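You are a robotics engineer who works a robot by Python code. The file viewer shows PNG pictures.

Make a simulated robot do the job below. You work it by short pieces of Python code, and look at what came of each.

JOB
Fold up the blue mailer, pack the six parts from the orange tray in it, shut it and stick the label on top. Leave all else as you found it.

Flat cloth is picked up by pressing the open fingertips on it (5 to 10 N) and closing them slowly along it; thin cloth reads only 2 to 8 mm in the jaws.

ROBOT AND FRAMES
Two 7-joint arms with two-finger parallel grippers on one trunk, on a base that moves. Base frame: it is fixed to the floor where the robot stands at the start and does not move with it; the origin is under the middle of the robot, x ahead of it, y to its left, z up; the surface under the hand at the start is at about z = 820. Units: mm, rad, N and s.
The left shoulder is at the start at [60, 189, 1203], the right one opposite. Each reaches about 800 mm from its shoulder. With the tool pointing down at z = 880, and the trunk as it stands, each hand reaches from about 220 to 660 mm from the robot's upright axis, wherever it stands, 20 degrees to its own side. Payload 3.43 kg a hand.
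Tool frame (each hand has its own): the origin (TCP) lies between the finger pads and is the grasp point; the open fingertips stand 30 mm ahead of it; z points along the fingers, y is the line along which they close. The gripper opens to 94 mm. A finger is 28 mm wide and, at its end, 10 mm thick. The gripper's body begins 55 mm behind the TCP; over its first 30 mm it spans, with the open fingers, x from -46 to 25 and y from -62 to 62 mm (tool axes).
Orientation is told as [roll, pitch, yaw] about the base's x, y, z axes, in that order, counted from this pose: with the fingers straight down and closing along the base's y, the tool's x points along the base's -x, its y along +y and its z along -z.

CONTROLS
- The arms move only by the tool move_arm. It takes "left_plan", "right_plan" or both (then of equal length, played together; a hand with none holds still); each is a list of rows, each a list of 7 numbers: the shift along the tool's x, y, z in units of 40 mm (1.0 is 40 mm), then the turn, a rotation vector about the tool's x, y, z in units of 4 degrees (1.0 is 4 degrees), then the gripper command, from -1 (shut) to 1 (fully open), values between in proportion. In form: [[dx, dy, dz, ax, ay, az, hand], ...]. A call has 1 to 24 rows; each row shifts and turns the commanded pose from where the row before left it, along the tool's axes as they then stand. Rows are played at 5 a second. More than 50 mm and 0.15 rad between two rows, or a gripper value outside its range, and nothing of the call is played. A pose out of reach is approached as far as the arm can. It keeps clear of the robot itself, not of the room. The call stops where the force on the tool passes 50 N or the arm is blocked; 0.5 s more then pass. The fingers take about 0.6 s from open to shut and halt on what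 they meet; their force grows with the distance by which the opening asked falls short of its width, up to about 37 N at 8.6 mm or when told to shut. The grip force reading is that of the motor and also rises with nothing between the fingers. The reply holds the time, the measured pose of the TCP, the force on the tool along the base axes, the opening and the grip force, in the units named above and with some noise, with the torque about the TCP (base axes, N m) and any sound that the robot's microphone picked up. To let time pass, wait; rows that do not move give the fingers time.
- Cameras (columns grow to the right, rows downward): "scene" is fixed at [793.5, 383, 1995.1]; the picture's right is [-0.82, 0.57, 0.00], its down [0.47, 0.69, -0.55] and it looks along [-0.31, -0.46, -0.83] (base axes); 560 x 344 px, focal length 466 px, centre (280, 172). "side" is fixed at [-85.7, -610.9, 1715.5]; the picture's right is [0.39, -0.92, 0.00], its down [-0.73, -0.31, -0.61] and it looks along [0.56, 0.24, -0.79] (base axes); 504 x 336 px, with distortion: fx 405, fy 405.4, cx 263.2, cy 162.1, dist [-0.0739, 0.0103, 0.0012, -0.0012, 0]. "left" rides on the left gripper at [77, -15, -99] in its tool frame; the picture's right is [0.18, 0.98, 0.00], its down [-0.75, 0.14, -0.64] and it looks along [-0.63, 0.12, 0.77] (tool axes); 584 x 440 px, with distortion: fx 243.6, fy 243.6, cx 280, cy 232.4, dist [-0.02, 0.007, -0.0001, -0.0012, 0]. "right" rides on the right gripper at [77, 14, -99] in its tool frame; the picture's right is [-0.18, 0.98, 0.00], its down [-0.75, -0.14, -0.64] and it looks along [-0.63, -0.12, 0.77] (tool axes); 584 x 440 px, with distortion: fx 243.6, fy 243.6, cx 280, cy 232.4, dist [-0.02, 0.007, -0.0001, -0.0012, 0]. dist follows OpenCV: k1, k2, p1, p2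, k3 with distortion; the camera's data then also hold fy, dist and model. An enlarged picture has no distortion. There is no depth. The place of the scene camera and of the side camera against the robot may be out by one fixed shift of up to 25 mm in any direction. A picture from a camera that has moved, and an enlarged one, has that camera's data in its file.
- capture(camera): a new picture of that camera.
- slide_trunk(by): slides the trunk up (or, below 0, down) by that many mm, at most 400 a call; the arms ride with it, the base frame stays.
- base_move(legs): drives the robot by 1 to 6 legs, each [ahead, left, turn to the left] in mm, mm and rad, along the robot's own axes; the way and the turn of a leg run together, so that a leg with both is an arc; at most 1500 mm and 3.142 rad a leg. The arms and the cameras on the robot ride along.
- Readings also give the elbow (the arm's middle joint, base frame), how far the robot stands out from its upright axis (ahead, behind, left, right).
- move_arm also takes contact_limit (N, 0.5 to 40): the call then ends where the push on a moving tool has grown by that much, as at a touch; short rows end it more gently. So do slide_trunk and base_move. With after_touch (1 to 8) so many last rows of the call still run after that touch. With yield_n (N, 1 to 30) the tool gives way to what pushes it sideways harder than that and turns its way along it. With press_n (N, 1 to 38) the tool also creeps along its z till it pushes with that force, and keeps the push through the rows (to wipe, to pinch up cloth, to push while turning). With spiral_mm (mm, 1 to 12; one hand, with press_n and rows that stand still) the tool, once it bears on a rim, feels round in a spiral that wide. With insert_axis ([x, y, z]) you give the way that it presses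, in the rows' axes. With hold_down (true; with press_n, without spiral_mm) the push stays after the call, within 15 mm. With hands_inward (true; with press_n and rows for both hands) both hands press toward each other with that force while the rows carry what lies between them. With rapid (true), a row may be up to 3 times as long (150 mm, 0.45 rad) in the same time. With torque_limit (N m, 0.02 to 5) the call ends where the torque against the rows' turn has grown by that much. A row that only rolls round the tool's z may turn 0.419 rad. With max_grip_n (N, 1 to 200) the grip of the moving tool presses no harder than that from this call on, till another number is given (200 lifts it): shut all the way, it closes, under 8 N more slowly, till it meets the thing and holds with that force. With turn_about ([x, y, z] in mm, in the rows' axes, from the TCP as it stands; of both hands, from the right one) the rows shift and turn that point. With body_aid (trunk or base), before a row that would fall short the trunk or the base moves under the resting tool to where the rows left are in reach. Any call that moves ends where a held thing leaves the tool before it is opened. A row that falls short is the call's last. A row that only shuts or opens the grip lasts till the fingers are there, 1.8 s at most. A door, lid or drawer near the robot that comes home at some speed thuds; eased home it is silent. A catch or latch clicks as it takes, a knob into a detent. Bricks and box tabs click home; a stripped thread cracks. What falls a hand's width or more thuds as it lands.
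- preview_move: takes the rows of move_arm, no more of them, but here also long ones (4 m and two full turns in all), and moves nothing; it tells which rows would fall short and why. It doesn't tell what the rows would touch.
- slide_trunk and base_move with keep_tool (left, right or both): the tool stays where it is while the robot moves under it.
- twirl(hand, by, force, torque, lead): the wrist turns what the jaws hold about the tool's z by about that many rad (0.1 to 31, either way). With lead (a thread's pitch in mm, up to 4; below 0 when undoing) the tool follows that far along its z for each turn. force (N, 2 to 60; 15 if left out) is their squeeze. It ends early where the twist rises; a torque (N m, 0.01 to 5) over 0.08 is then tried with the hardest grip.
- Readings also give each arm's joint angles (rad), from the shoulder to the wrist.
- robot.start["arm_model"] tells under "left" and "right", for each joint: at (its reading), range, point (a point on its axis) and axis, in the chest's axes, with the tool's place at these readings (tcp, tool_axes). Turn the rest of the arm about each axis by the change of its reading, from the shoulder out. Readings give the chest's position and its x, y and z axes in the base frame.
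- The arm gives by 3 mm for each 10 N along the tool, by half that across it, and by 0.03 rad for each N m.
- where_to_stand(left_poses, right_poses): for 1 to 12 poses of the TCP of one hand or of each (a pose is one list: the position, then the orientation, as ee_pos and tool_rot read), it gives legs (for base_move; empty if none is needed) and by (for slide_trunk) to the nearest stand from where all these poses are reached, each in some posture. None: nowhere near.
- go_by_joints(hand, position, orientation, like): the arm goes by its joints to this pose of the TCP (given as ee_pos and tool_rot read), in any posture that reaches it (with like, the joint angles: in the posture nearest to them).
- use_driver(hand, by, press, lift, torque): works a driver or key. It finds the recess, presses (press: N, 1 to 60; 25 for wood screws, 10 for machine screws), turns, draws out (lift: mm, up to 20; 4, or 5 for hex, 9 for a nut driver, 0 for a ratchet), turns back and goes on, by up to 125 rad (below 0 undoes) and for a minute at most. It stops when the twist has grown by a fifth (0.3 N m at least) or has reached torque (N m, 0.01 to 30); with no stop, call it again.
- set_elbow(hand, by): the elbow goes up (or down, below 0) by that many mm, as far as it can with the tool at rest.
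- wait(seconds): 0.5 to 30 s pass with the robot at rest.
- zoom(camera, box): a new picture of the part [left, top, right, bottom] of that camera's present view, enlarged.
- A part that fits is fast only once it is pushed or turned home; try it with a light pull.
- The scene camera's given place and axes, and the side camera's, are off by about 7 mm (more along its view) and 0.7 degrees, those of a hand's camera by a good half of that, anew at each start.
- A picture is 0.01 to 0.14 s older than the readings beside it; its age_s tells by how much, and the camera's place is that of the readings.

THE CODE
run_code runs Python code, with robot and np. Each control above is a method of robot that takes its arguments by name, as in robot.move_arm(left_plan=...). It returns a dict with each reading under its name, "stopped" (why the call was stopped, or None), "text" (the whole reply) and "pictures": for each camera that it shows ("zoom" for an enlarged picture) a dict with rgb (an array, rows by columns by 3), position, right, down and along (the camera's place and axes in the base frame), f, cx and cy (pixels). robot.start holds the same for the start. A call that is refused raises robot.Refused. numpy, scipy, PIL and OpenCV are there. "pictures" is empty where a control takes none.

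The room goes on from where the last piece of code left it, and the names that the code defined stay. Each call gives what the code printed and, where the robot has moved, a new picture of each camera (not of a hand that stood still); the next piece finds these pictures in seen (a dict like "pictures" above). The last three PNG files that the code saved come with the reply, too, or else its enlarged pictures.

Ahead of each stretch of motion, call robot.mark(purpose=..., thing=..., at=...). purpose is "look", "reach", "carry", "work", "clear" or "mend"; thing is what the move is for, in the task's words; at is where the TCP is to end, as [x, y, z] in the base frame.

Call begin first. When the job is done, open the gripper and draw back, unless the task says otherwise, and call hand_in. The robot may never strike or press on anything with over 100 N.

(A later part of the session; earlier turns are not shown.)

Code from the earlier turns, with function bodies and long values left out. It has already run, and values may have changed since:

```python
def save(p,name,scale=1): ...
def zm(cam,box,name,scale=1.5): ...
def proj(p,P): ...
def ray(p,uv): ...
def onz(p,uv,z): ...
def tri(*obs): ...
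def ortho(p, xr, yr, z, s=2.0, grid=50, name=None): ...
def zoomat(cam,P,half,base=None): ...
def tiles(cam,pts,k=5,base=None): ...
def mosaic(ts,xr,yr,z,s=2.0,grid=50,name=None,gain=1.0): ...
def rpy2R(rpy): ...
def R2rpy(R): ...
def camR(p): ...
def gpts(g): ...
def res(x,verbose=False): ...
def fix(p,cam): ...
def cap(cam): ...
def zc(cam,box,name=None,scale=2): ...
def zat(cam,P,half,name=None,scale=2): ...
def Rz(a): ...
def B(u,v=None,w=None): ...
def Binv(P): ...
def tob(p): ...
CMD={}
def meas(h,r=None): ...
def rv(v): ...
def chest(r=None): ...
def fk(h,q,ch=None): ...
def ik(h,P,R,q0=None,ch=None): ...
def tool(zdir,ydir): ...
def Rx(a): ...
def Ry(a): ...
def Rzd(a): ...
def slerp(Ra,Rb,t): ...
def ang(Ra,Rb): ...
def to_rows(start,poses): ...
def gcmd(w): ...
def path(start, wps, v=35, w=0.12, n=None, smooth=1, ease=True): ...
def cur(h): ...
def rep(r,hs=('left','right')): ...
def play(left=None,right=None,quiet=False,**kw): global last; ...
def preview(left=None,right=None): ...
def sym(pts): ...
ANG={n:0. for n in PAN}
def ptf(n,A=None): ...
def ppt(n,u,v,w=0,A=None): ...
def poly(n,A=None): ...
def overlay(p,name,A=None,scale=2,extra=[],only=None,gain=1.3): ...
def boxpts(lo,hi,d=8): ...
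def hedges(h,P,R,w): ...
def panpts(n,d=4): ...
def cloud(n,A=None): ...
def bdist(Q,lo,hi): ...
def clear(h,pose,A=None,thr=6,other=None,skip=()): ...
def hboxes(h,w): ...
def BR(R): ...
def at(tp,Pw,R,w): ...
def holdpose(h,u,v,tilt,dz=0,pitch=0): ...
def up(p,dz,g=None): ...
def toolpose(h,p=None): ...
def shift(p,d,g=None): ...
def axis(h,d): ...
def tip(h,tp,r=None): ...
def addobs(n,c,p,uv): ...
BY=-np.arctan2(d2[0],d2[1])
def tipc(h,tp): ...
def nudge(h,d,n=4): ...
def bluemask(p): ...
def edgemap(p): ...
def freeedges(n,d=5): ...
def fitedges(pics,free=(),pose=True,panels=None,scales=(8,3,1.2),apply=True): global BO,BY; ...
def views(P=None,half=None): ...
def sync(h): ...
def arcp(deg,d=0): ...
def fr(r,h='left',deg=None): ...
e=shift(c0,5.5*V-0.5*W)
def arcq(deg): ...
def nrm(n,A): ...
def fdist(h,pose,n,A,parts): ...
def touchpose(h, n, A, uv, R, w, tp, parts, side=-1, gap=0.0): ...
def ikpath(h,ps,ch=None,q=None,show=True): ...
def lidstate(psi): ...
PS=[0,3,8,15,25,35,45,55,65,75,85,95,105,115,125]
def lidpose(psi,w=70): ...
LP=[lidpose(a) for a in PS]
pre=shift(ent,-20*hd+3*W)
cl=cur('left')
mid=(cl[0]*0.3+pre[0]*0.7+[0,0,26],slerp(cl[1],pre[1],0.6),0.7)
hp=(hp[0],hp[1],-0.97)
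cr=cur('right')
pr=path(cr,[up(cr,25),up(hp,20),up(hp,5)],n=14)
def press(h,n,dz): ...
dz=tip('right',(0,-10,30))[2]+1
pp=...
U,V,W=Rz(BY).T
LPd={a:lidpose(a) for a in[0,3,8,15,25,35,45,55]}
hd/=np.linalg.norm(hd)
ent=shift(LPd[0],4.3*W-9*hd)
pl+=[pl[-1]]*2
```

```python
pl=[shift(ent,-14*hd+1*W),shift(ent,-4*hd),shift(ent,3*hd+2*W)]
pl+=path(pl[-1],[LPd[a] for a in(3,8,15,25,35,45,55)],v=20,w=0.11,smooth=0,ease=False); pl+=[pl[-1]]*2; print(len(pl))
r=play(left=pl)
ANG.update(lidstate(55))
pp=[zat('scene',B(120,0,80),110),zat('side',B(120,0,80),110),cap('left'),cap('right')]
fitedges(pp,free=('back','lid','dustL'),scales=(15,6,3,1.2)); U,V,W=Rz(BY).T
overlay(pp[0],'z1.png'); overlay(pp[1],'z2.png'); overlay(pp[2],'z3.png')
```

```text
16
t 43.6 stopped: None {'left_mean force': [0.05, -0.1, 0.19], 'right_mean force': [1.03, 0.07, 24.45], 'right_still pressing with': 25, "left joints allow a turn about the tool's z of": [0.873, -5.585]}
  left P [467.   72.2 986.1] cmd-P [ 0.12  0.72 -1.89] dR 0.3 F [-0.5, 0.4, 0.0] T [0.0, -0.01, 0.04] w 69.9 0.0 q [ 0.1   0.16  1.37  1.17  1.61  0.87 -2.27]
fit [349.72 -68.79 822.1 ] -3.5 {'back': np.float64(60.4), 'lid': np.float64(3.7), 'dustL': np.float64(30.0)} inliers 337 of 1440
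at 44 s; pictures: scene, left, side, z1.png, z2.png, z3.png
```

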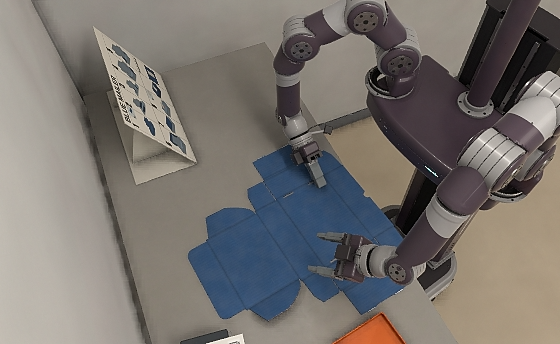

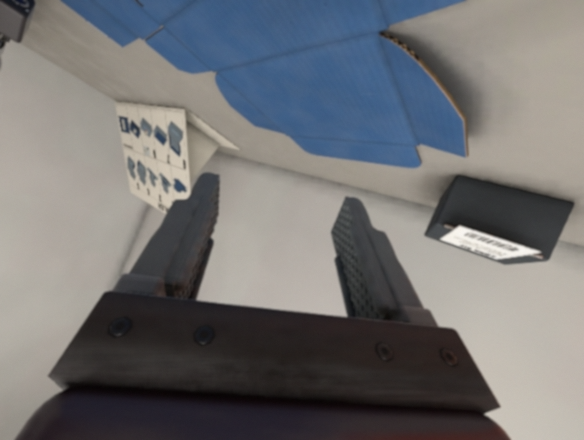

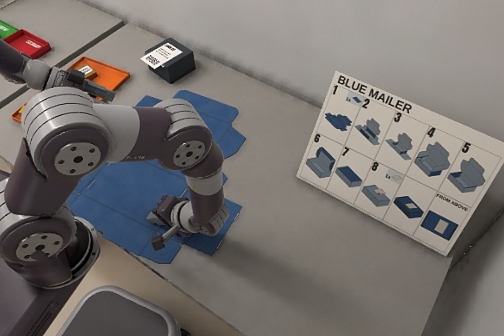

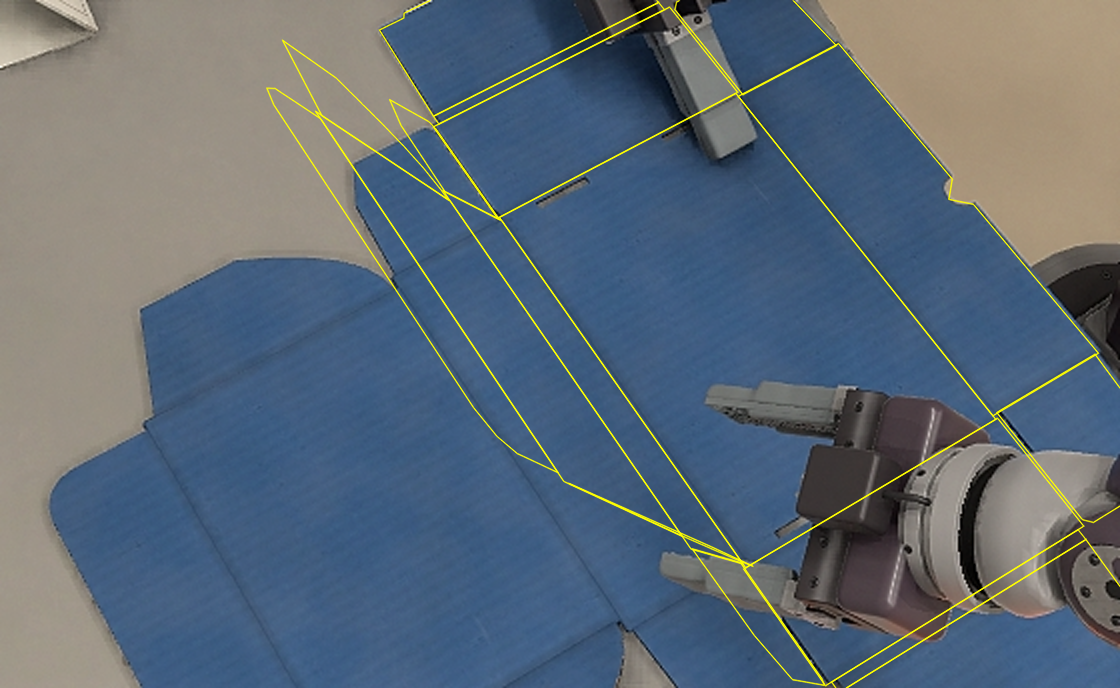

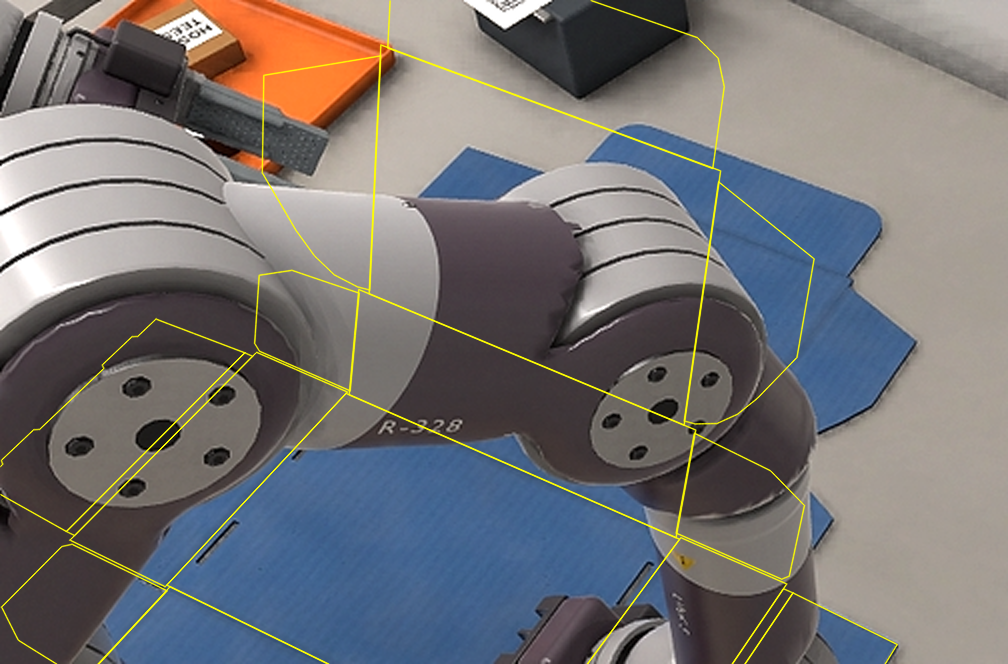

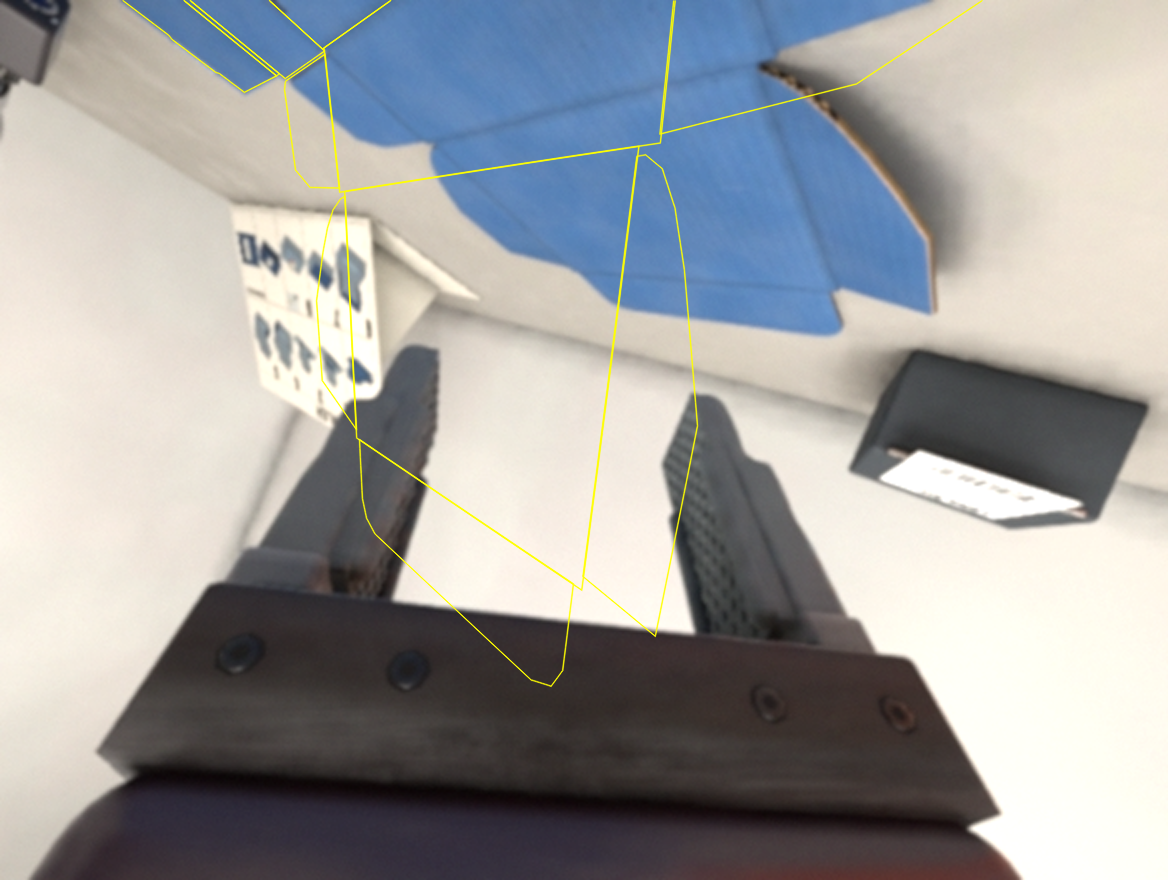

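```python
ANG.update(back=0,lid=0,dustL=30)
pp=[zat('scene',B(250,0,0),90),zat('scene',B(0,130,0),80),zat('side',B(280,-60,0),70),zat('side',B(0,-200,0),70),zc('left',[100,0,500,220]),cap('right')]
fitedges(pp,free=('back','lid','dustL'),scales=(6,3,1.2)); U,V,W=Rz(BY).T
overlay(pp[0],'z1.png'); overlay(pp[4],'z2.png')
LABL=zc('left',[410,160,584,290],'z3.png')
```

```text
fit [348.46 -69.7  822.1 ] -3.26 {'back': np.float64(0.4), 'lid': np.float64(-0.7), 'dustL': np.float64(23.7)} inliers 822 of 1494
at 44 s; pictures: z1.png, z2.png, z3.png
```

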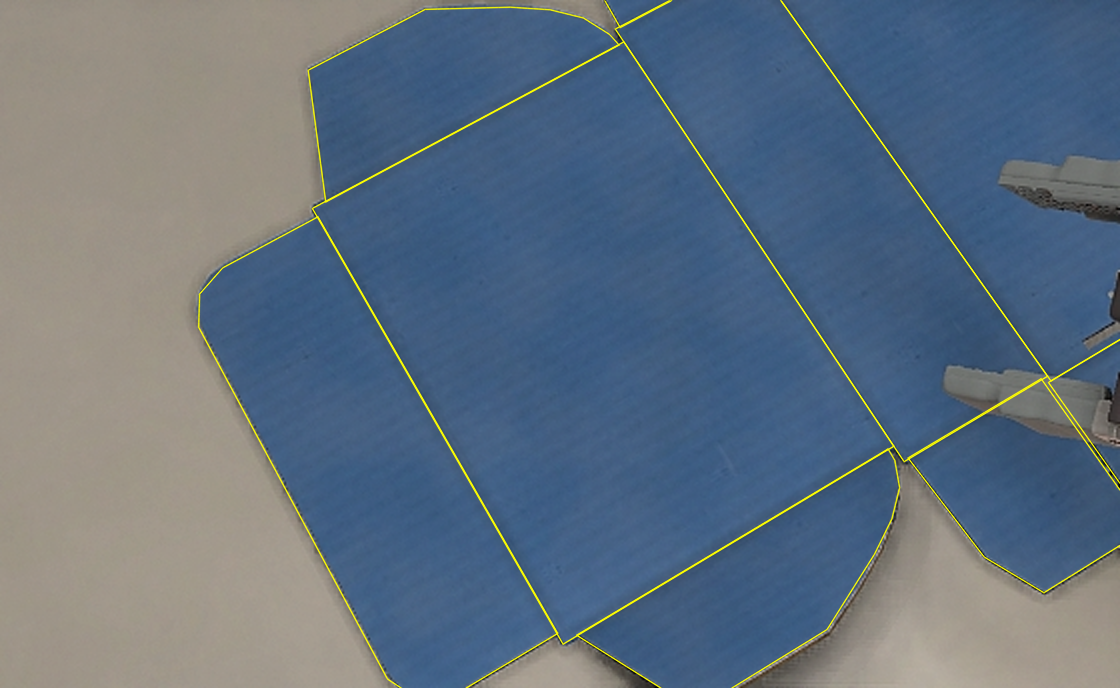

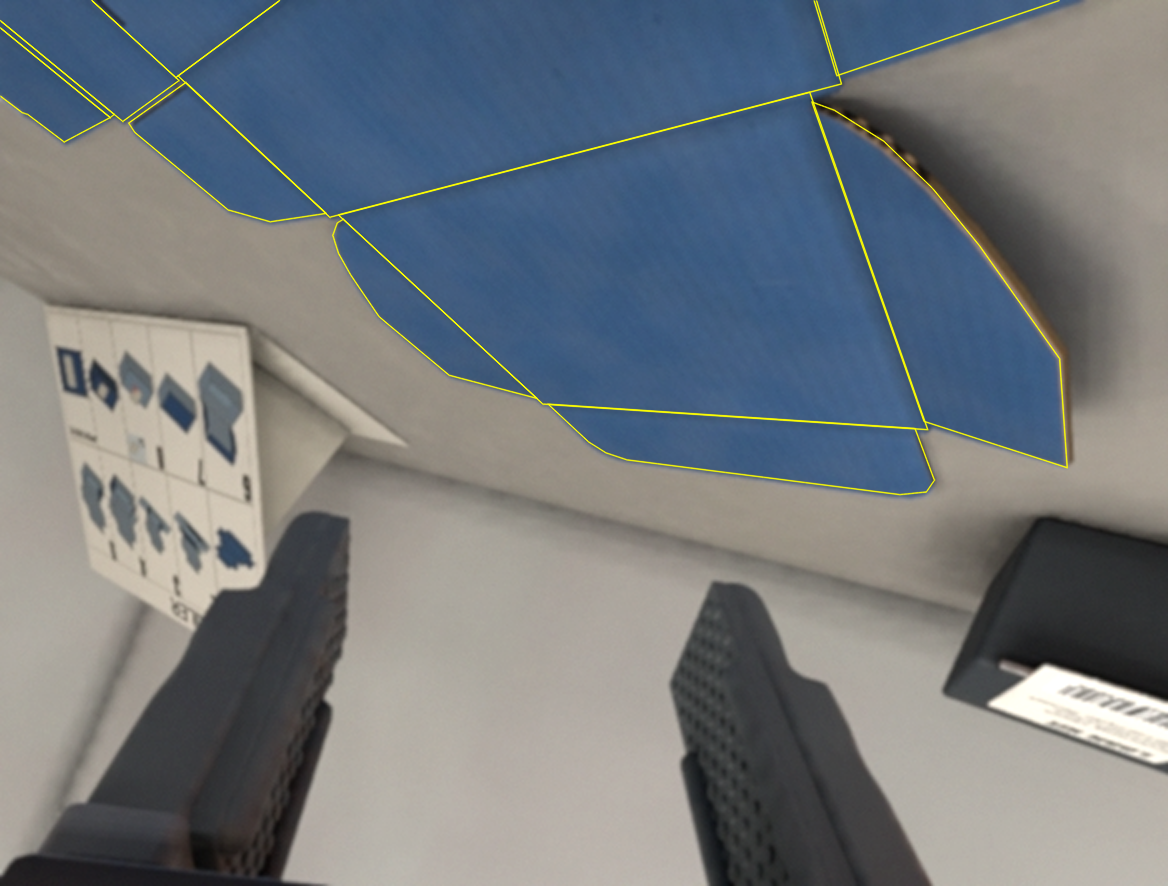

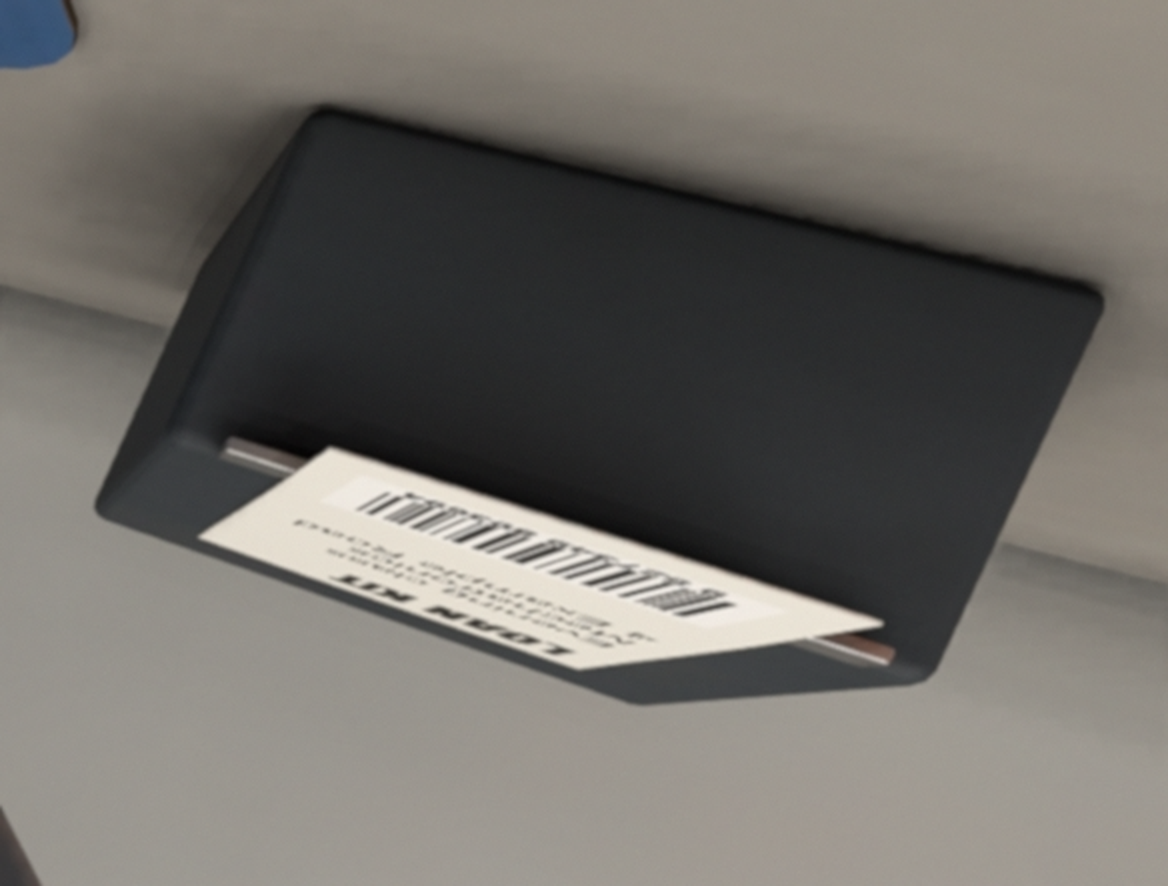

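```python
ANG.update(back=0,lid=0)
def lidstate(psi): 
    return dict(back=psi,lid=10*min(1,psi/20),dustL=float(np.interp(psi,[0,50,90,135],[42,44,30,28])))
def lidR(psi):
    ks=[0,30,60,90,120,135]
    z=[np.interp(psi,ks,a) for a in zip((0.48,-0.66,-0.58),(0.44,-0.73,-0.52),(0.36,-0.76,-0.54),(0.25,-0.76,-0.60),(0.15,-0.74,-0.65),(0.1,-0.73,-0.67))]
    A=lidstate(np.interp(psi,[0,50,135],[0,50,100])); A['dustL']=35
    return tool(Rz(BY)@np.array(z),-nrm('dustL',A))
def lidpose(psi,w=70):
    A=lidstate(psi)
    return touchpose('left','dustL',A,(np.interp(psi,[0,60,120],[236,240,222]),np.interp(psi,[0,3,8,70,100],[134,129,125,125,130])),lidR(psi),w,(0,w/2,30),('f+','F+'))
LP=[lidpose(a) for a in PS]
o=ikpath('left',LP)
for a,p in list(zip(PS,LP)): 
    A=lidstate(a); Rl,tl=ptf('lid',A); print(a,clear('left',p,A,10),'tip in lid',(Rl.T@(Binv(p[0]+p[1]@[0,35,30])-tl)).round(0))
```

```text
[223. 127.  56.] [-0.01  0.97  0.86  0.83  1.76  0.77 -1.33] 0.0
   [221. 123.  62.] [-0.02  0.94  0.89  0.84  1.76  0.77 -1.39] 0.0
   [215. 120.  74.] [-0.02  0.88  0.93  0.85  1.76  0.79 -1.48] 0.0
   [204. 121.  95.] [-0.01  0.77  1.    0.89  1.74  0.82 -1.62] 0.0
   [185. 121. 120.] [ 0.01  0.63  1.09  0.95  1.73  0.86 -1.81] 0.0
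   [164. 121. 139.] [ 0.02  0.5   1.16  1.02  1.7   0.88 -1.95] 0.0
   [142. 123. 155.] [ 0.03  0.38  1.22  1.09  1.66  0.9  -2.08] 0.0
   [117. 124. 167.] [ 0.05  0.26  1.28  1.17  1.62  0.91 -2.18] 0.0
   [ 91. 127. 175.] [ 0.06  0.16  1.32  1.25  1.57  0.92 -2.26] 0.0
   [ 65. 130. 177.] [ 0.08  0.08  1.35  1.32  1.52  0.92 -2.34] 0.0
   [ 38. 133. 175.] [ 0.1   0.01  1.39  1.39  1.48  0.92 -2.42] 0.0
   [ 14. 137. 168.] [ 0.13 -0.04  1.42  1.44  1.44  0.92 -2.5 ] 0.0
   [-10. 139. 157.] [ 0.14 -0.07  1.47  1.47  1.41  0.91 -2.59] 0.0
   [-29. 142. 144.] [ 0.16 -0.08  1.51  1.48  1.38  0.89 -2.67] 0.0
   [-48. 143. 128.] [ 0.17 -0.07  1.55  1.47  1.36  0.87 -2.75] 0.0
0 {'f+/dustL': 0.8, 'F+/dustL': 1.0, 'f+/table': 1.4} tip in lid [236. 130.  11.]
3 {'f+/lid': 8.8, 'f+/dustL': 1.0, 'F+/dustL': 0.8, 'f+/table': 7.7} tip in lid [236. 126.   8.]
8 {'f+/lid': 6.2, 'f+/dustL': 1.4, 'F+/dustL': 0.8} tip in lid [237. 124.   5.]
15 {'f+/lid': 8.0, 'f+/dustL': 1.7, 'F+/dustL': 0.8} tip in lid [237. 124.   5.]
25 {'f+/lid': 9.9, 'f+/dustL': 1.3, 'F+/dustL': 0.8} tip in lid [238. 123.   5.]
35 {'f+/lid': 9.8, 'f+/dustL': 0.8, 'F+/dustL': 1.2} tip in lid [238. 123.   6.]
45 {'f+/lid': 7.9, 'f+/dustL': 0.8, 'F+/dustL': 2.2} tip in lid [239. 123.   6.]
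55 {'f+/lid': 6.2, 'f+/dustL': 0.8, 'F+/dustL': 3.0} tip in lid [240. 123.   6.]
65 {'f+/lid': 4.9, 'f+/dustL': 0.8, 'F+/dustL': 3.3} tip in lid [239. 123.   5.]
75 {'f+/lid': 5.4, 'f+/dustL': 0.8, 'F+/dustL': 4.4} tip in lid [236. 125.   4.]
85 {'f+/lid': 6.9, 'f+/dustL': 0.8, 'F+/dustL': 5.6} tip in lid [232. 127.   4.]
95 {'f+/lid': 8.9, 'f+/dustL': 0.8, 'F+/dustL': 8.5} tip in lid [230. 129.   3.]
105 {'f+/lid': 9.0, 'f+/dustL': 0.8} tip in lid [227. 130.   4.]
115 {'f+/dustL': 0.8} tip in lid [224. 130.   2.]
125 {'f+/dustL': 0.8, 'F-/dustL': 8.9} tip in lid [222. 131.   2.]
at 44 s; pictures: none, as the robot has not moved
```

```python
sync('left'); cl=cur('left')
hd=LP[0][1][:,2].copy(); hd[2]=0; hd/=np.linalg.norm(hd)
ent=shift(LP[0],0.3*W); pre=shift(ent,-72*hd+2*W)
pl=path(cl,[shift(pre,35*W-5*hd),pre],v=30,w=0.12,ease=True)
print(len(pl),[min(list(clear('left',p,ANG,50).values())) for p in pl])
pl2=[shift(ent,-d*hd) for d in(56,40,26,14,5)]
pl2+=path(pl2[-1],LP[1:5],v=14,w=0.1,smooth=0,ease=False); pl2+=[pl2[-1]]*2; print(len(pl2))
robot.mark(purpose='mend',thing='lid flap, which slipped off the finger',at=[float(a) for a in pre[0]])
r=play(left=pl)
e=CMD['left'][0]-(meas('left')[0]+toolpose('left')[0])/2; print('err',e)
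if abs(e[2])>1: sync('left')
robot.mark(purpose='work',thing='blue mailer: fold the back wall up',at=[float(a) for a in pl2[-1][0]])
r=play(left=pl2)
ANG.update(lidstate(25))
pp=[zat('scene',B(150,0,50),110),zat('side',B(150,0,50),110),cap('left'),cap('right')]
fitedges(pp,free=('back','lid','dustL'),scales=(15,6,3,1.2)); U,V,W=Rz(BY).T
overlay(pp[0],'z1.png'); overlay(pp[2],'z3.png')
```

```text
Traceback (most recent call last):
  File "code42", line 6, in <module>
    print(len(pl),[min(list(clear('left',p,ANG,50).values())) for p in pl])
                   ~~~^^^^^^^^^^^^^^^^^^^^^^^^^^^^^^^^^^^^^^^
ValueError: min() iterable argument is empty
at 44 s; pictures: none, as the robot has not moved
```

```python
def mc(h,p,A=None,other=None,skip=()):
    d=clear(h,p,A,40,other,skip); 
    if not d: return '-'
    k=min(d,key=d.get); return '%s %.0f'%(k,d[k])
print(len(pl),[mc('left',p) for p in pl])
pl2=[shift(ent,-d*hd) for d in(56,40,26,14,5)]
pl2+=path(pl2[-1],LP[1:5],v=14,w=0.1,smooth=0,ease=False); pl2+=[pl2[-1]]*2; print(len(pl2))
assert all(min([99]+list(clear('left',p,ANG,20).values()))>2 for p in pl)
robot.mark(purpose='mend',thing='lid flap, which slipped off the finger',at=[float(a) for a in pre[0]])
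r=play(left=pl)
e=CMD['left'][0]-(meas('left')[0]+toolpose('left')[0])/2; print('err',e)
if abs(e[2])>1: sync('left')
robot.mark(purpose='work',thing='blue mailer: fold the back wall up',at=[float(a) for a in pl2[-1][0]])
r=play(left=pl2)
ANG.update(lidstate(25))
pp=[zat('scene',B(150,0,50),110),zat('side',B(150,0,50),110),cap('left'),cap('right')]
fitedges(pp,free=('back','lid','dustL'),scales=(15,6,3,1.2)); U,V,W=Rz(BY).T
overlay(pp[0],'z1.png'); overlay(pp[2],'z3.png')
```

```text
11 ['-', '-', '-', '-', '-', '-', '-', '-', 'f+/table 37', 'f+/table 20', 'f+/table 4']
13
t 46.3 stopped: None {'right_still pressing with': 25, "left joints allow a turn about the tool's z of": [1.92, -4.712]}
  left P [541.9 105.2 879.1] cmd-P [-2.3   0.01  0.99] dR 0.2 F [0.3, -0.3, 0.2] T [-0.01, 0.01, 0.01] w 69.9 0.0 q [ 0.14  0.84  0.99  0.94  1.71  0.85 -1.46]
err [-0.56 -0.28  1.29]
t 49.1 stopped: None {'left_mean force': [0.07, 1.15, -2.58], 'right_mean force': [2.32, -1.81, 25.4], 'right_still pressing with': 25, "left joints allow a turn about the tool's z of": [1.571, -5.061]}
  left P [542.   39.7 941.1] cmd-P [-2.4   0.48  0.69] dR 0.5 F [0.4, 1.1, -2.9] T [0.01, 0.08, 0.04] w 70.1 1.2 q [ 0.01  0.61  1.12  0.94  1.73  0.85 -1.8 ]
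fit [355.54 -74.89 822.1 ] -6.79 {'back': np.float64(20.1), 'lid': np.float64(5.8), 'dustL': np.float64(54.6)} inliers 576 of 1393
at 49 s; pictures: scene, left, side, z1.png, z3.png
```

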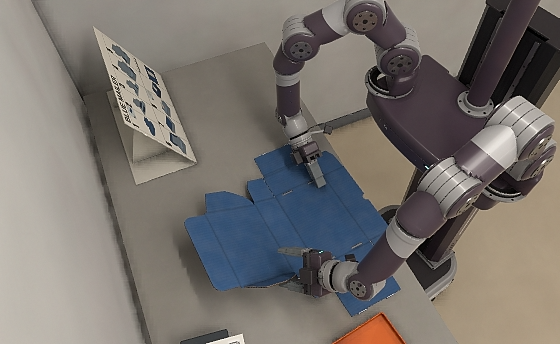

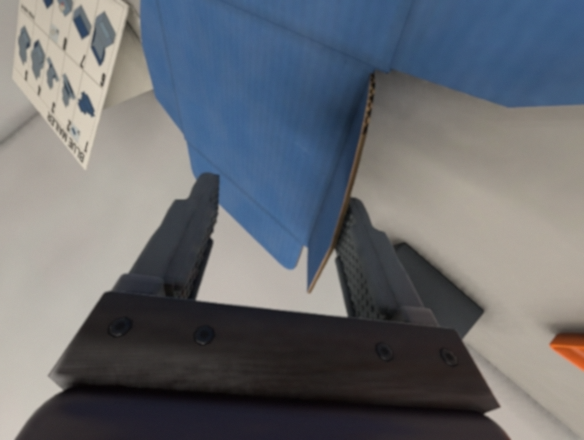

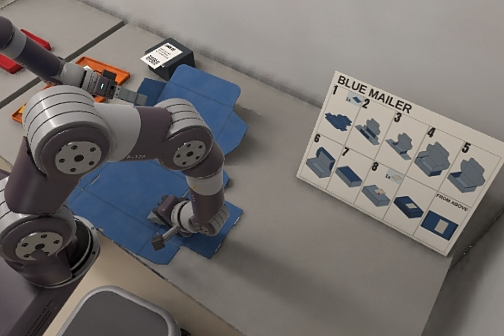

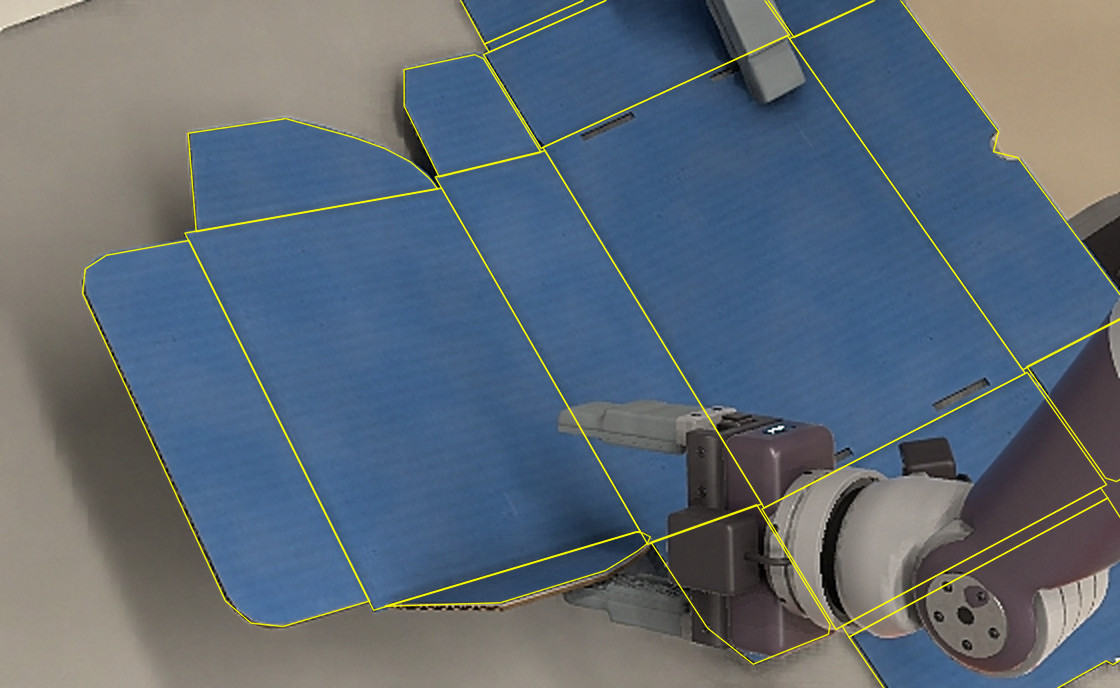

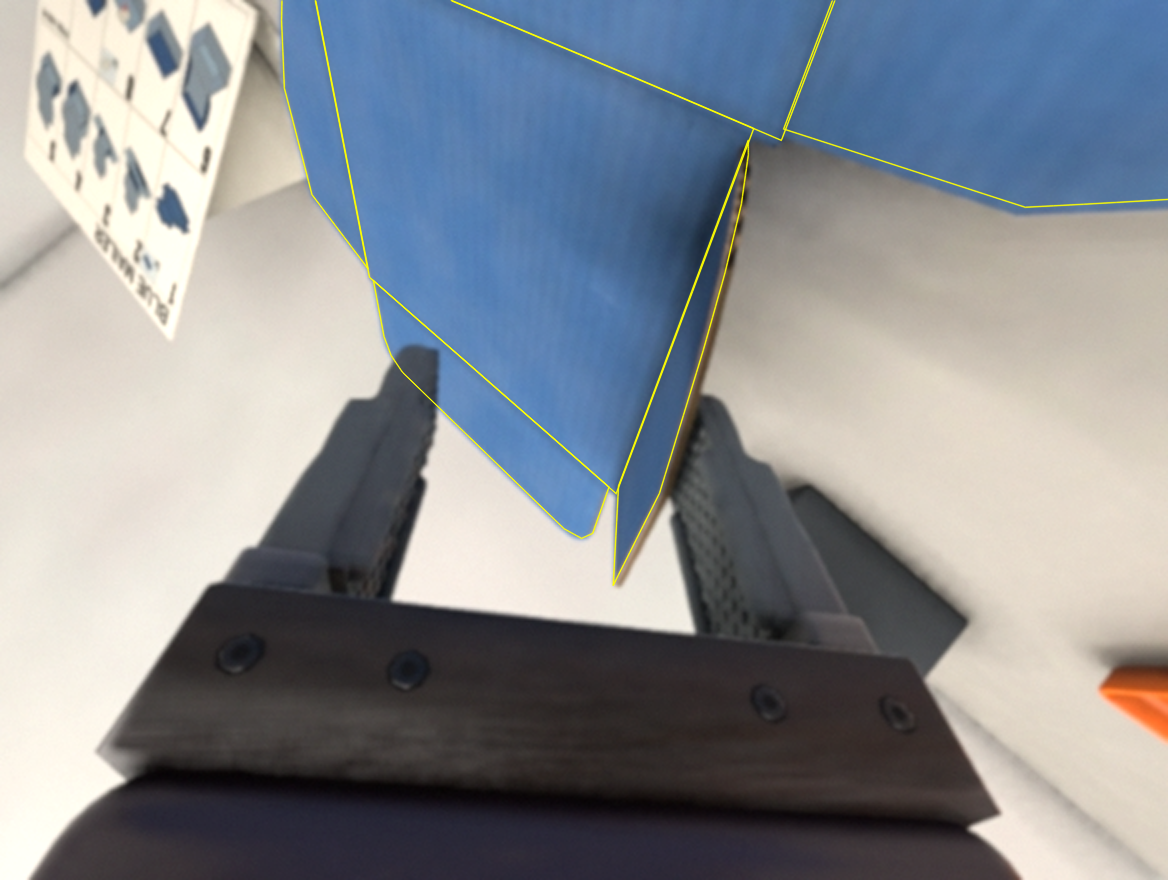

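```python
def inpanel(n,P,A=None):
    R,t=ptf(n,A); return R.T@(Binv(P)-t)
sync('left'); c=cur('left')
for tp in[(14,35,30),(-14,35,30),(14,35,-20),(-14,35,-20)]: print(tp,inpanel('dustL',c[0]+c[1]@tp),inpanel('lid',c[0]+c[1]@tp))
print(clear('left',c,None,10)); print('hold',tip('right',(0,-10,30)))
robot.mark(purpose='work',thing='blue mailer: hold its floor down',at=[float(a) for a in meas('right')[0]])
sync('right'); cr=cur('right')
r=play(right=[shift(cr,[0,0,-1]),shift(cr,[0,0,-2]),shift(cr,[0,0,-2.5])],press_n=35,insert_axis=axis('right',[0,0,-1]),hold_down=True); rep(r,['left'])
```

```text
(14, 35, 30) [209.53 151.47  -4.45] [209.53 138.75  27.59]
(-14, 35, 30) [236.86 157.51  -3.69] [236.86 141.63  32.96]
(14, 35, -20) [199.07 199.75 -12.16] [199.07 172.99  62.49]
(-14, 35, -20) [226.4  205.79 -11.4 ] [226.4  175.87  67.86]
{'f+/dustL': 3.0, 'F+/dustL': 7.3}
hold [-55.05 -95.48  -2.81]
t 49.9 stopped: None {'right_still pressing with': 35, "right joints allow a turn about the tool's z of": [4.887, -1.571]}
  right P [ 288.7 -181.   844.4] cmd-P [-0.21 -0.04 -1.15] dR 0.4 F [2.9, -0.7, 38.8] T [0.66, -0.09, -0.2] w 0.0 27.5 q [ 0.62  0.7   1.22  1.25  1.03  0.91 -1.6 ]
t 49.9 stopped: None {'right_still pressing with': 35, "right joints allow a turn about the tool's z of": [4.887, -1.571]}
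  left P [541.9  40.1 941.2] cmd-P [-0.57 -0.66  0.12] dR 0.2 F [0.7, 1.5, -1.6] T [0.0, 0.08, -0.02] w 70.1 0.9 q [ 0.01  0.62  1.12  0.93  1.73  0.85 -1.8 ]
at 50 s; pictures: scene, side
```

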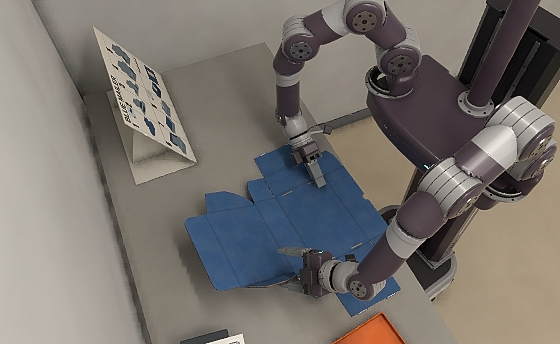

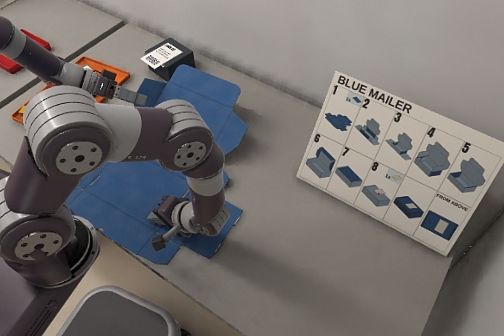

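```python
pp=[zat('scene',B(150,0,50),110),zat('scene',B(-20,100,0),80),zat('side',B(150,0,50),110),zat('side',B(0,-200,0),70),cap('left')]
fitedges(pp,free=('back','lid','dustL'),scales=(3,1.2)); U,V,W=Rz(BY).T
def pinchpose(n,A,g,b,w,zg=20,s=1):
    R,t=ptf(n,A); R=Rz(BY)@R; b=np.radians(b)
    Rt=tool(-np.cos(b)*s*R[:,1]-np.sin(b)*R[:,0],-s*R[:,2])
    return at((0,0,zg),ppt(n,g[0],g[1],-0.75,A),Rt,w)
SCH=np.array([(20,6,45,-12),(35,7,42,0),(50,8,35,14),(65,9,25,26),(80,10,10,37),(90,10,-5,42),(100,10,-17,44),(110,10,-20,42),(117,10,-20,40)],float)
def lst(psi): return dict(back=psi,lid=np.interp(psi,SCH[:,0],SCH[:,1]),dustL=np.interp(psi,SCH[:,0],SCH[:,2]))
c=cur('left'); G0=inpanel('dustL',c[0]+c[1]@[0,35,20])[:2]; print(G0)
def lpp(psi,w=0,dr=0): return pinchpose('dustL',lst(psi),G0+[dr,0],np.interp(psi,SCH[:,0],SCH[:,3]),w)
ps=[lpp(a) for a in SCH[:,0]]; ikpath('left',ps); print(np.degrees(ang(c[1],ps[0][1])))
for a,p in zip(SCH[:,0],ps): print(a,p[1][:,2],{k:v for k,v in clear('left',p,lst(a),10).items() if not(k[0] in 'fF' and 'dustL' in k)})
hr=(*meas('right'),-1)
for a in(110,117,125): print(a,clear('right',hr,lst(a),15,skip=('floor',)))
```

```text
fit [355.13 -74.68 822.1 ] -6.81 {'back': np.float64(18.7), 'lid': np.float64(7.7), 'dustL': np.float64(54.9)} inliers 643 of 1320
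[222.  164.9]
   [185. 164.  97.] [ 0.07  0.79  1.01  0.85  1.64  0.88 -1.7 ] 0.0
   [160. 167. 121.] [ 0.1   0.61  1.17  0.85  1.57  0.93 -1.85] 6.9
   [133. 172. 138.] [ 0.12  0.94  0.25  1.67  1.57  0.93 -2.28] 18.5
   [105. 176. 147.] [ 0.14  1.13 -0.21  1.98  1.45  0.93 -2.55] 19.8
   [ 83. 180. 151.] [ 0.16  1.1  -0.21  1.99  1.29  0.93 -2.82] 9.6
   [ 73. 180. 153.] [ 0.14  1.03 -0.13  1.91  1.12  0.93 -2.97] 1.8
   [ 59. 176. 154.] [ 0.1   0.38  1.02  1.22  0.96  0.93 -2.97] 6.9
   [ 36. 176. 149.] [ 0.09 -0.01  1.63  0.87  0.93  0.93 -2.97] 21.2
   [ 18. 176. 142.] [ 0.09 -0.03  1.63  0.89  0.9   0.93 -2.97] 43.6
3.603482877751617
20.0 [ 0.4  -0.74 -0.53] {}
35.0 [ 0.36 -0.79 -0.5 ] {}
50.0 [ 0.25 -0.83 -0.5 ] {}
65.0 [ 0.15 -0.84 -0.53] {}
80.0 [ 0.04 -0.8  -0.6 ] {}
90.0 [-0.04 -0.74 -0.67] {}
100.0 [-0.04 -0.69 -0.72] {}
110.0 [ 0.03 -0.71 -0.71] {}
117.0 [ 0.09 -0.74 -0.67] {}
110 {'f+/front': 13.6, 'f-/front': 13.0, 'f-/outR': 14.7, 'F-/outR': 9.7, 'f+/table': 5.6, 'f-/table': -2.4, 'F-/table': 8.8}
117 {'f+/front': 13.6, 'f-/front': 13.0, 'f-/outR': 14.7, 'F-/outR': 9.7, 'bump/dustR': 15.0, 'wrist/dustR': 11.9, 'f+/table': 5.6, 'f-/table': -2.4, 'F-/table': 8.8}
125 {'f+/front': 13.6, 'f-/front': 13.0, 'f-/outR': 14.7, 'F-/outR': 9.7, 'body/dustR': 12.4, 'bump/dustR': 1.1, 'body2/dustR': -2.2, 'wrist/dustR': -2.7, 'f+/table': 5.6, 'f-/table': -2.4, 'F-/table': 8.8}
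at 50 s; pictures: 275_zoom.png, 277_zoom.png, 279_zoom.png
```

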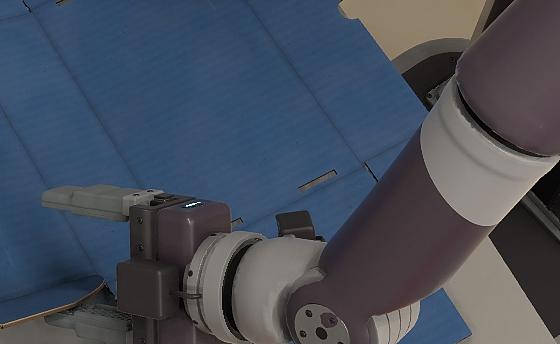

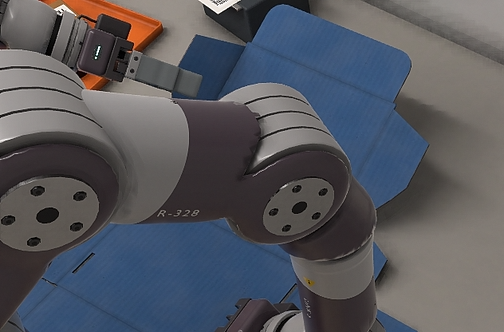

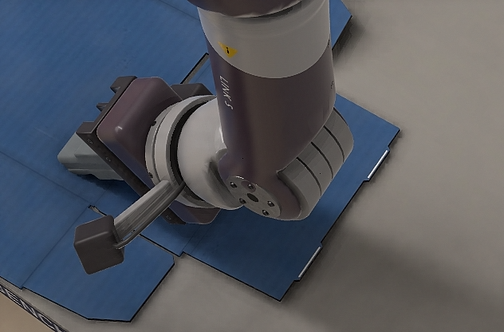

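```python
for SC in([(20,7,45,-12),(35,7,46,5),(50,8,42,24),(65,9,30,40),(80,10,12,52),(90,10,-5,58),(98,10,-19,60),(108,10,-15,60),(117,10,-8,60)],
          [(20,7,45,-12),(35,7,48,5),(50,8,44,26),(65,9,30,46),(80,10,10,60),(90,10,-8,66),(98,10,-20,68),(108,10,-20,68),(117,10,-18,68)]):
    SCH=np.array(SC,float); ps=[lpp(a) for a in SCH[:,0]]; ikpath('left',ps)
    for a,p in zip(SCH[:,0],ps): print(a,p[1][:,2],'wrist',(p[0]-205*p[1][:,2]).round(0),{k:v for k,v in clear('left',p,lst(a),10).items() if not(k[0] in 'fF' and 'dustL' in k)})
```

```text
[184. 164.  97.] [ 0.07  0.78  1.03  0.85  1.66  0.89 -1.73] 0.0
   [159. 163. 125.] [ 0.07  0.6   1.06  0.97  1.51  0.86 -1.8 ] 0.0
   [129. 165. 144.] [ 0.08  0.48  1.06  1.06  1.3   0.85 -1.86] 0.0
   [103. 171. 152.] [ 0.08  0.41  1.08  1.1   1.11  0.88 -2.02] 0.0
   [ 81. 176. 154.] [ 0.07  0.3   1.14  1.12  0.97  0.84 -2.31] 0.0
   [ 72. 175. 156.] [ 0.03  0.23  1.18  1.13  0.86  0.79 -2.53] 0.0
   [ 64. 172. 158.] [-0.01  0.14  1.24  1.14  0.81  0.73 -2.74] 0.0
   [ 33. 173. 151.] [ 0.02 -0.21  1.63  1.14  1.04  0.62 -2.97] 5.9
   [  4. 174. 137.] [ 0.   -0.28  1.63  1.27  1.14  0.54 -2.97] 47.9
20.0 [ 0.41 -0.75 -0.52] wrist [ 472.  219. 1026.] {}
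35.0 [ 0.33 -0.74 -0.59] wrist [ 464.  220. 1068.] {}
50.0 [ 0.22 -0.71 -0.67] wrist [ 458.  220. 1103.] {}
65.0 [ 0.11 -0.68 -0.72] wrist [ 455.  223. 1122.] {}
80.0 [ 0.06 -0.61 -0.79] wrist [ 445.  216. 1138.] {}
90.0 [ 0.04 -0.54 -0.84] wrist [ 440.  201. 1151.] {}
98.0 [ 0.06 -0.48 -0.87] wrist [ 428.  187. 1160.] {}
108.0 [ 0.23 -0.51 -0.83] wrist [ 361.  198. 1142.] {}
117.0 [ 0.4  -0.55 -0.73] wrist [ 297.  210. 1110.] {}
   [184. 164.  97.] [ 0.07  0.78  1.03  0.85  1.66  0.89 -1.73] 0.0
   [158. 161. 127.] [ 0.06  0.57  1.08  0.99  1.54  0.82 -1.81] 0.0
   [128. 164. 145.] [ 0.05  0.46  1.05  1.1   1.28  0.8  -1.81] 0.0
   [104. 170. 153.] [ 0.04  0.42  1.    1.12  0.98  0.83 -1.89] 0.0
   [ 84. 174. 156.] [ 0.    0.31  1.06  1.16  0.81  0.76 -2.16] 0.0
   [ 75. 172. 158.] [-0.05  0.21  1.12  1.19  0.72  0.67 -2.4 ] 0.0
   [ 64. 169. 159.] [-0.08  0.07  1.23  1.23  0.73  0.57 -2.63] 0.0
   [ 36. 169. 154.] [-0.07 -0.27  1.6   1.23  1.02  0.44 -2.96] 0.0
   [ 11. 170. 144.] [-0.11 -0.28  1.6   1.29  1.07  0.36 -2.97] 37.5
20.0 [ 0.41 -0.75 -0.52] wrist [ 472.  219. 1026.] {}
35.0 [ 0.35 -0.71 -0.61] wrist [ 459.  213. 1073.] {}
50.0 [ 0.22 -0.68 -0.7 ] wrist [ 457.  211. 1111.] {}
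65.0 [ 0.06 -0.61 -0.79] wrist [ 465.  208. 1136.] {}
80.0 [ 0.03 -0.5  -0.87] wrist [ 453.  190. 1156.] {}
90.0 [ 0.05 -0.41 -0.91] wrist [ 439.  172. 1167.] {}
98.0 [ 0.12 -0.37 -0.92] wrist [ 414.  161. 1170.] {}
108.0 [ 0.28 -0.39 -0.88] wrist [ 354.  168. 1156.] {}
117.0 [ 0.42 -0.41 -0.81] wrist [ 300.  176. 1132.] {}
at 50 s; pictures: none, as the robot has not moved
```

```python
SCH=np.array([(20,7,45,-12),(35,7,45,5),(50,8,41,24),(65,9,30,40),(80,10,12,52),(90,10,-5,57),(98,10,-20,59)],float)
c=cur('left'); G0=np.array([223.,164.])
pg=lpp(21); pl=[]
tp0=c[0]+c[1]@[0,35,20]; tp1=pg[0]+pg[1]@[0,0.8,20]
print('pad point moves',Binv(tp1)-Binv(tp0))
for f,w in zip([.15,.35,.55,.75,.9,1,1,1],[58,44,30,17,7,0,0,0]):
    R=slerp(c[1],pg[1],f); pl.append(at((0,max(w,1.6)/2,20),tp0+(tp1-tp0)*f,R,w))
robot.mark(purpose='reach',thing='side flap of the lid: pinch it',at=[float(a) for a in pg[0]])
r=play(left=pl,max_grip_n=10)
zc('left',[100,40,500,340],'z2.png')
if 0.3<r['left_gripper_width']<5 or r['left_grasp_force']>4:
    pl=[lpp(a,dr=0.5) for a in(23,27,32,37,42,47,52,55,55,55)]
    robot.mark(purpose='work',thing='blue mailer: fold the back wall up',at=[float(a) for a in pl[-1][0]])
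    r=play(left=pl)
    ANG.update(lst(55))
    pp=[zat('scene',B(120,0,80),110),zat('side',B(120,0,80),110),zat('scene',B(-20,100,0),80),zat('side',B(0,-200,0),70),cap('left')]
    fitedges(pp,free=('back','lid','dustL'),scales=(10,4,1.2)); U,V,W=Rz(BY).T
    overlay(pp[0],'z1.png'); overlay(pp[4],'z3.png')
```

```text
pad point moves [0.16 3.   0.53]
t 52.0 stopped: None {'left_mean force': [-0.15, 0.47, -0.36], 'right_mean force': [4.02, -1.31, 34.6], 'right_still pressing with': 35, "left joints allow a turn about the tool's z of": [1.571, -4.887]}
  left P [555.8  65.9 921.1] cmd-P [ 1.1  -0.25  0.22] dR 0.4 F [0.0, 0.5, 0.0] T [-0.02, 0.02, 0.0] w 41.3 0.0 q [ 0.07  0.76  1.04  0.85  1.66  0.9  -1.75]
at 52 s; pictures: scene, left, side, z2.png
```

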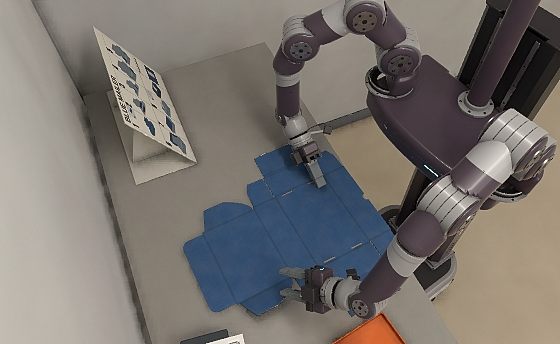

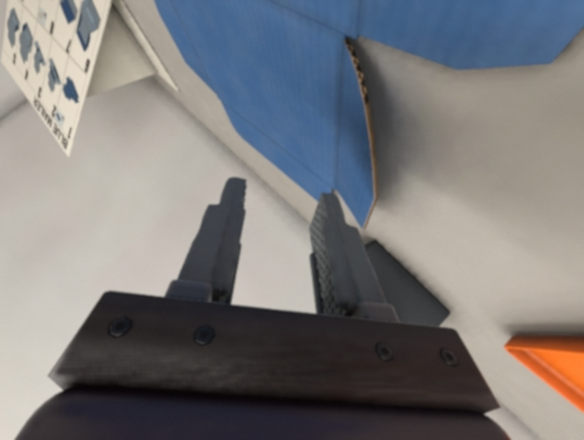

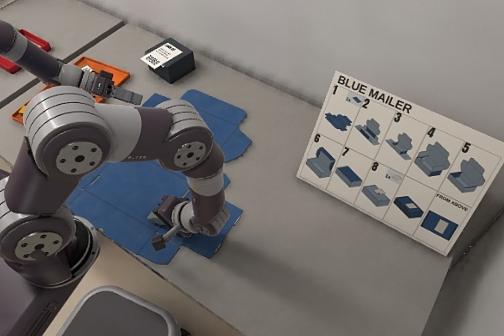

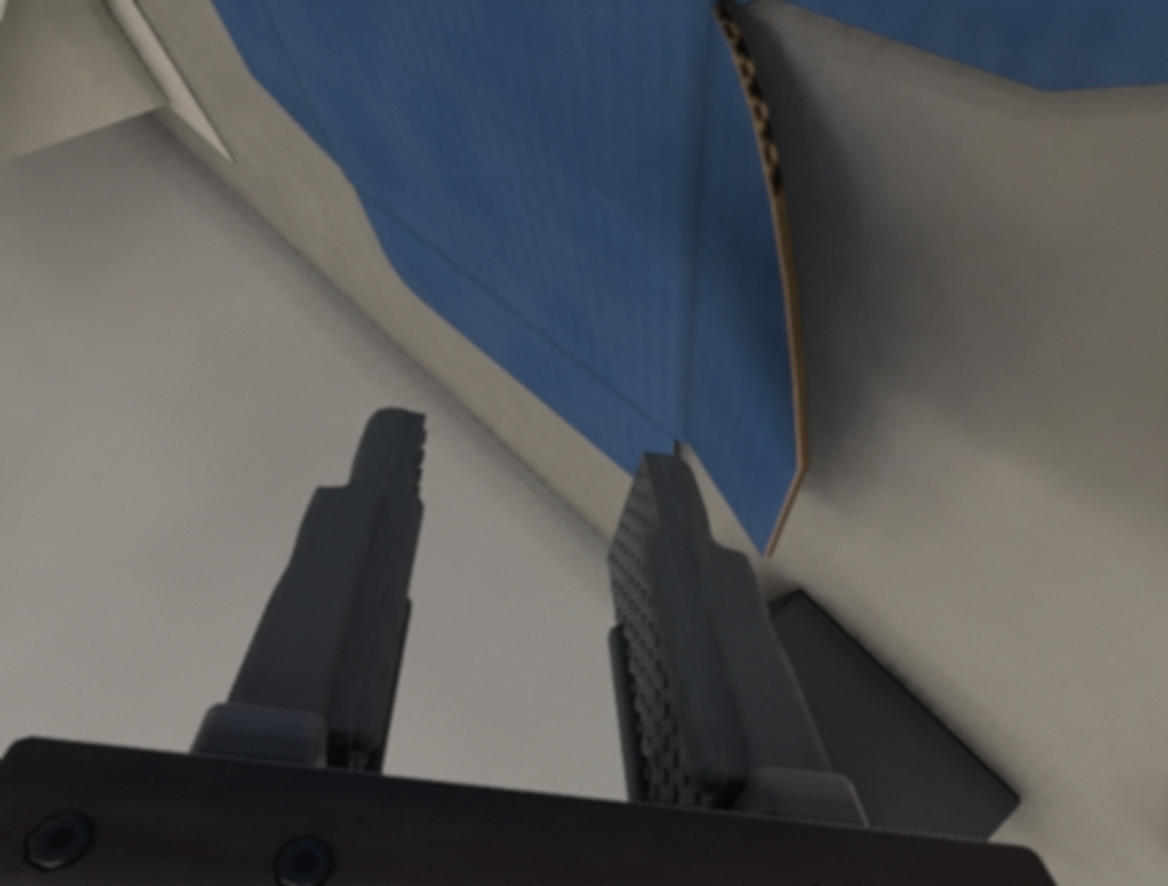

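```python
ANG.update(back=0,lid=0,dustL=33)
pp=[zat('scene',B(250,0,0),90),zat('scene',B(0,130,0),80),zat('side',B(280,-60,0),70),zat('side',B(0,-200,0),70),zc('left',[100,0,500,300])]
fitedges(pp,free=('back','lid','dustL'),scales=(6,3,1.2)); U,V,W=Rz(BY).T
overlay(pp[0],'z1.png'); overlay(pp[4],'z2.png'); overlay(cap('left'),'z3.png',extra=hedges('left',*meas('left'),41)[:12])
A=dict(back=0,lid=0,dustL=43)
for b in(-12,-20,-28):
    p=pinchpose('dustL',A,(240,150),b,0); print(b,ik('left',p[0],p[1]),clear('left',p,A,8))
```

```text
fit [355.05 -74.66 822.1 ] -6.79 {'back': np.float64(2.4), 'lid': np.float64(-2.3), 'dustL': np.float64(25.8)} inliers 559 of 994
-12 (array([ 0.02,  1.64, -0.21,  1.02,  1.14,  0.93, -0.87]), np.float64(4.101505971360243)) {'f+/dustL': -0.0, 'f-/dustL': -0.0, 'F+/dustL': -0.0, 'F-/dustL': -0.0}
-20 (array([ 0.02,  1.28,  0.53,  0.65,  1.29,  0.86, -0.98]), np.float64(0.0017477613043765682)) {'f+/dustL': -0.0, 'f-/dustL': -0.0, 'F+/dustL': -0.0, 'F-/dustL': -0.0}
-28 (array([ 0.01,  1.17,  0.7 ,  0.7 ,  1.56,  0.77, -1.23]), np.float64(0.0010149425383610426)) {'f+/dustL': -0.0, 'f-/dustL': -0.0, 'F+/dustL': -0.0, 'F-/dustL': -0.0, 'f+/table': 7.4}
at 54 s; pictures: z1.png, z2.png, z3.png
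```

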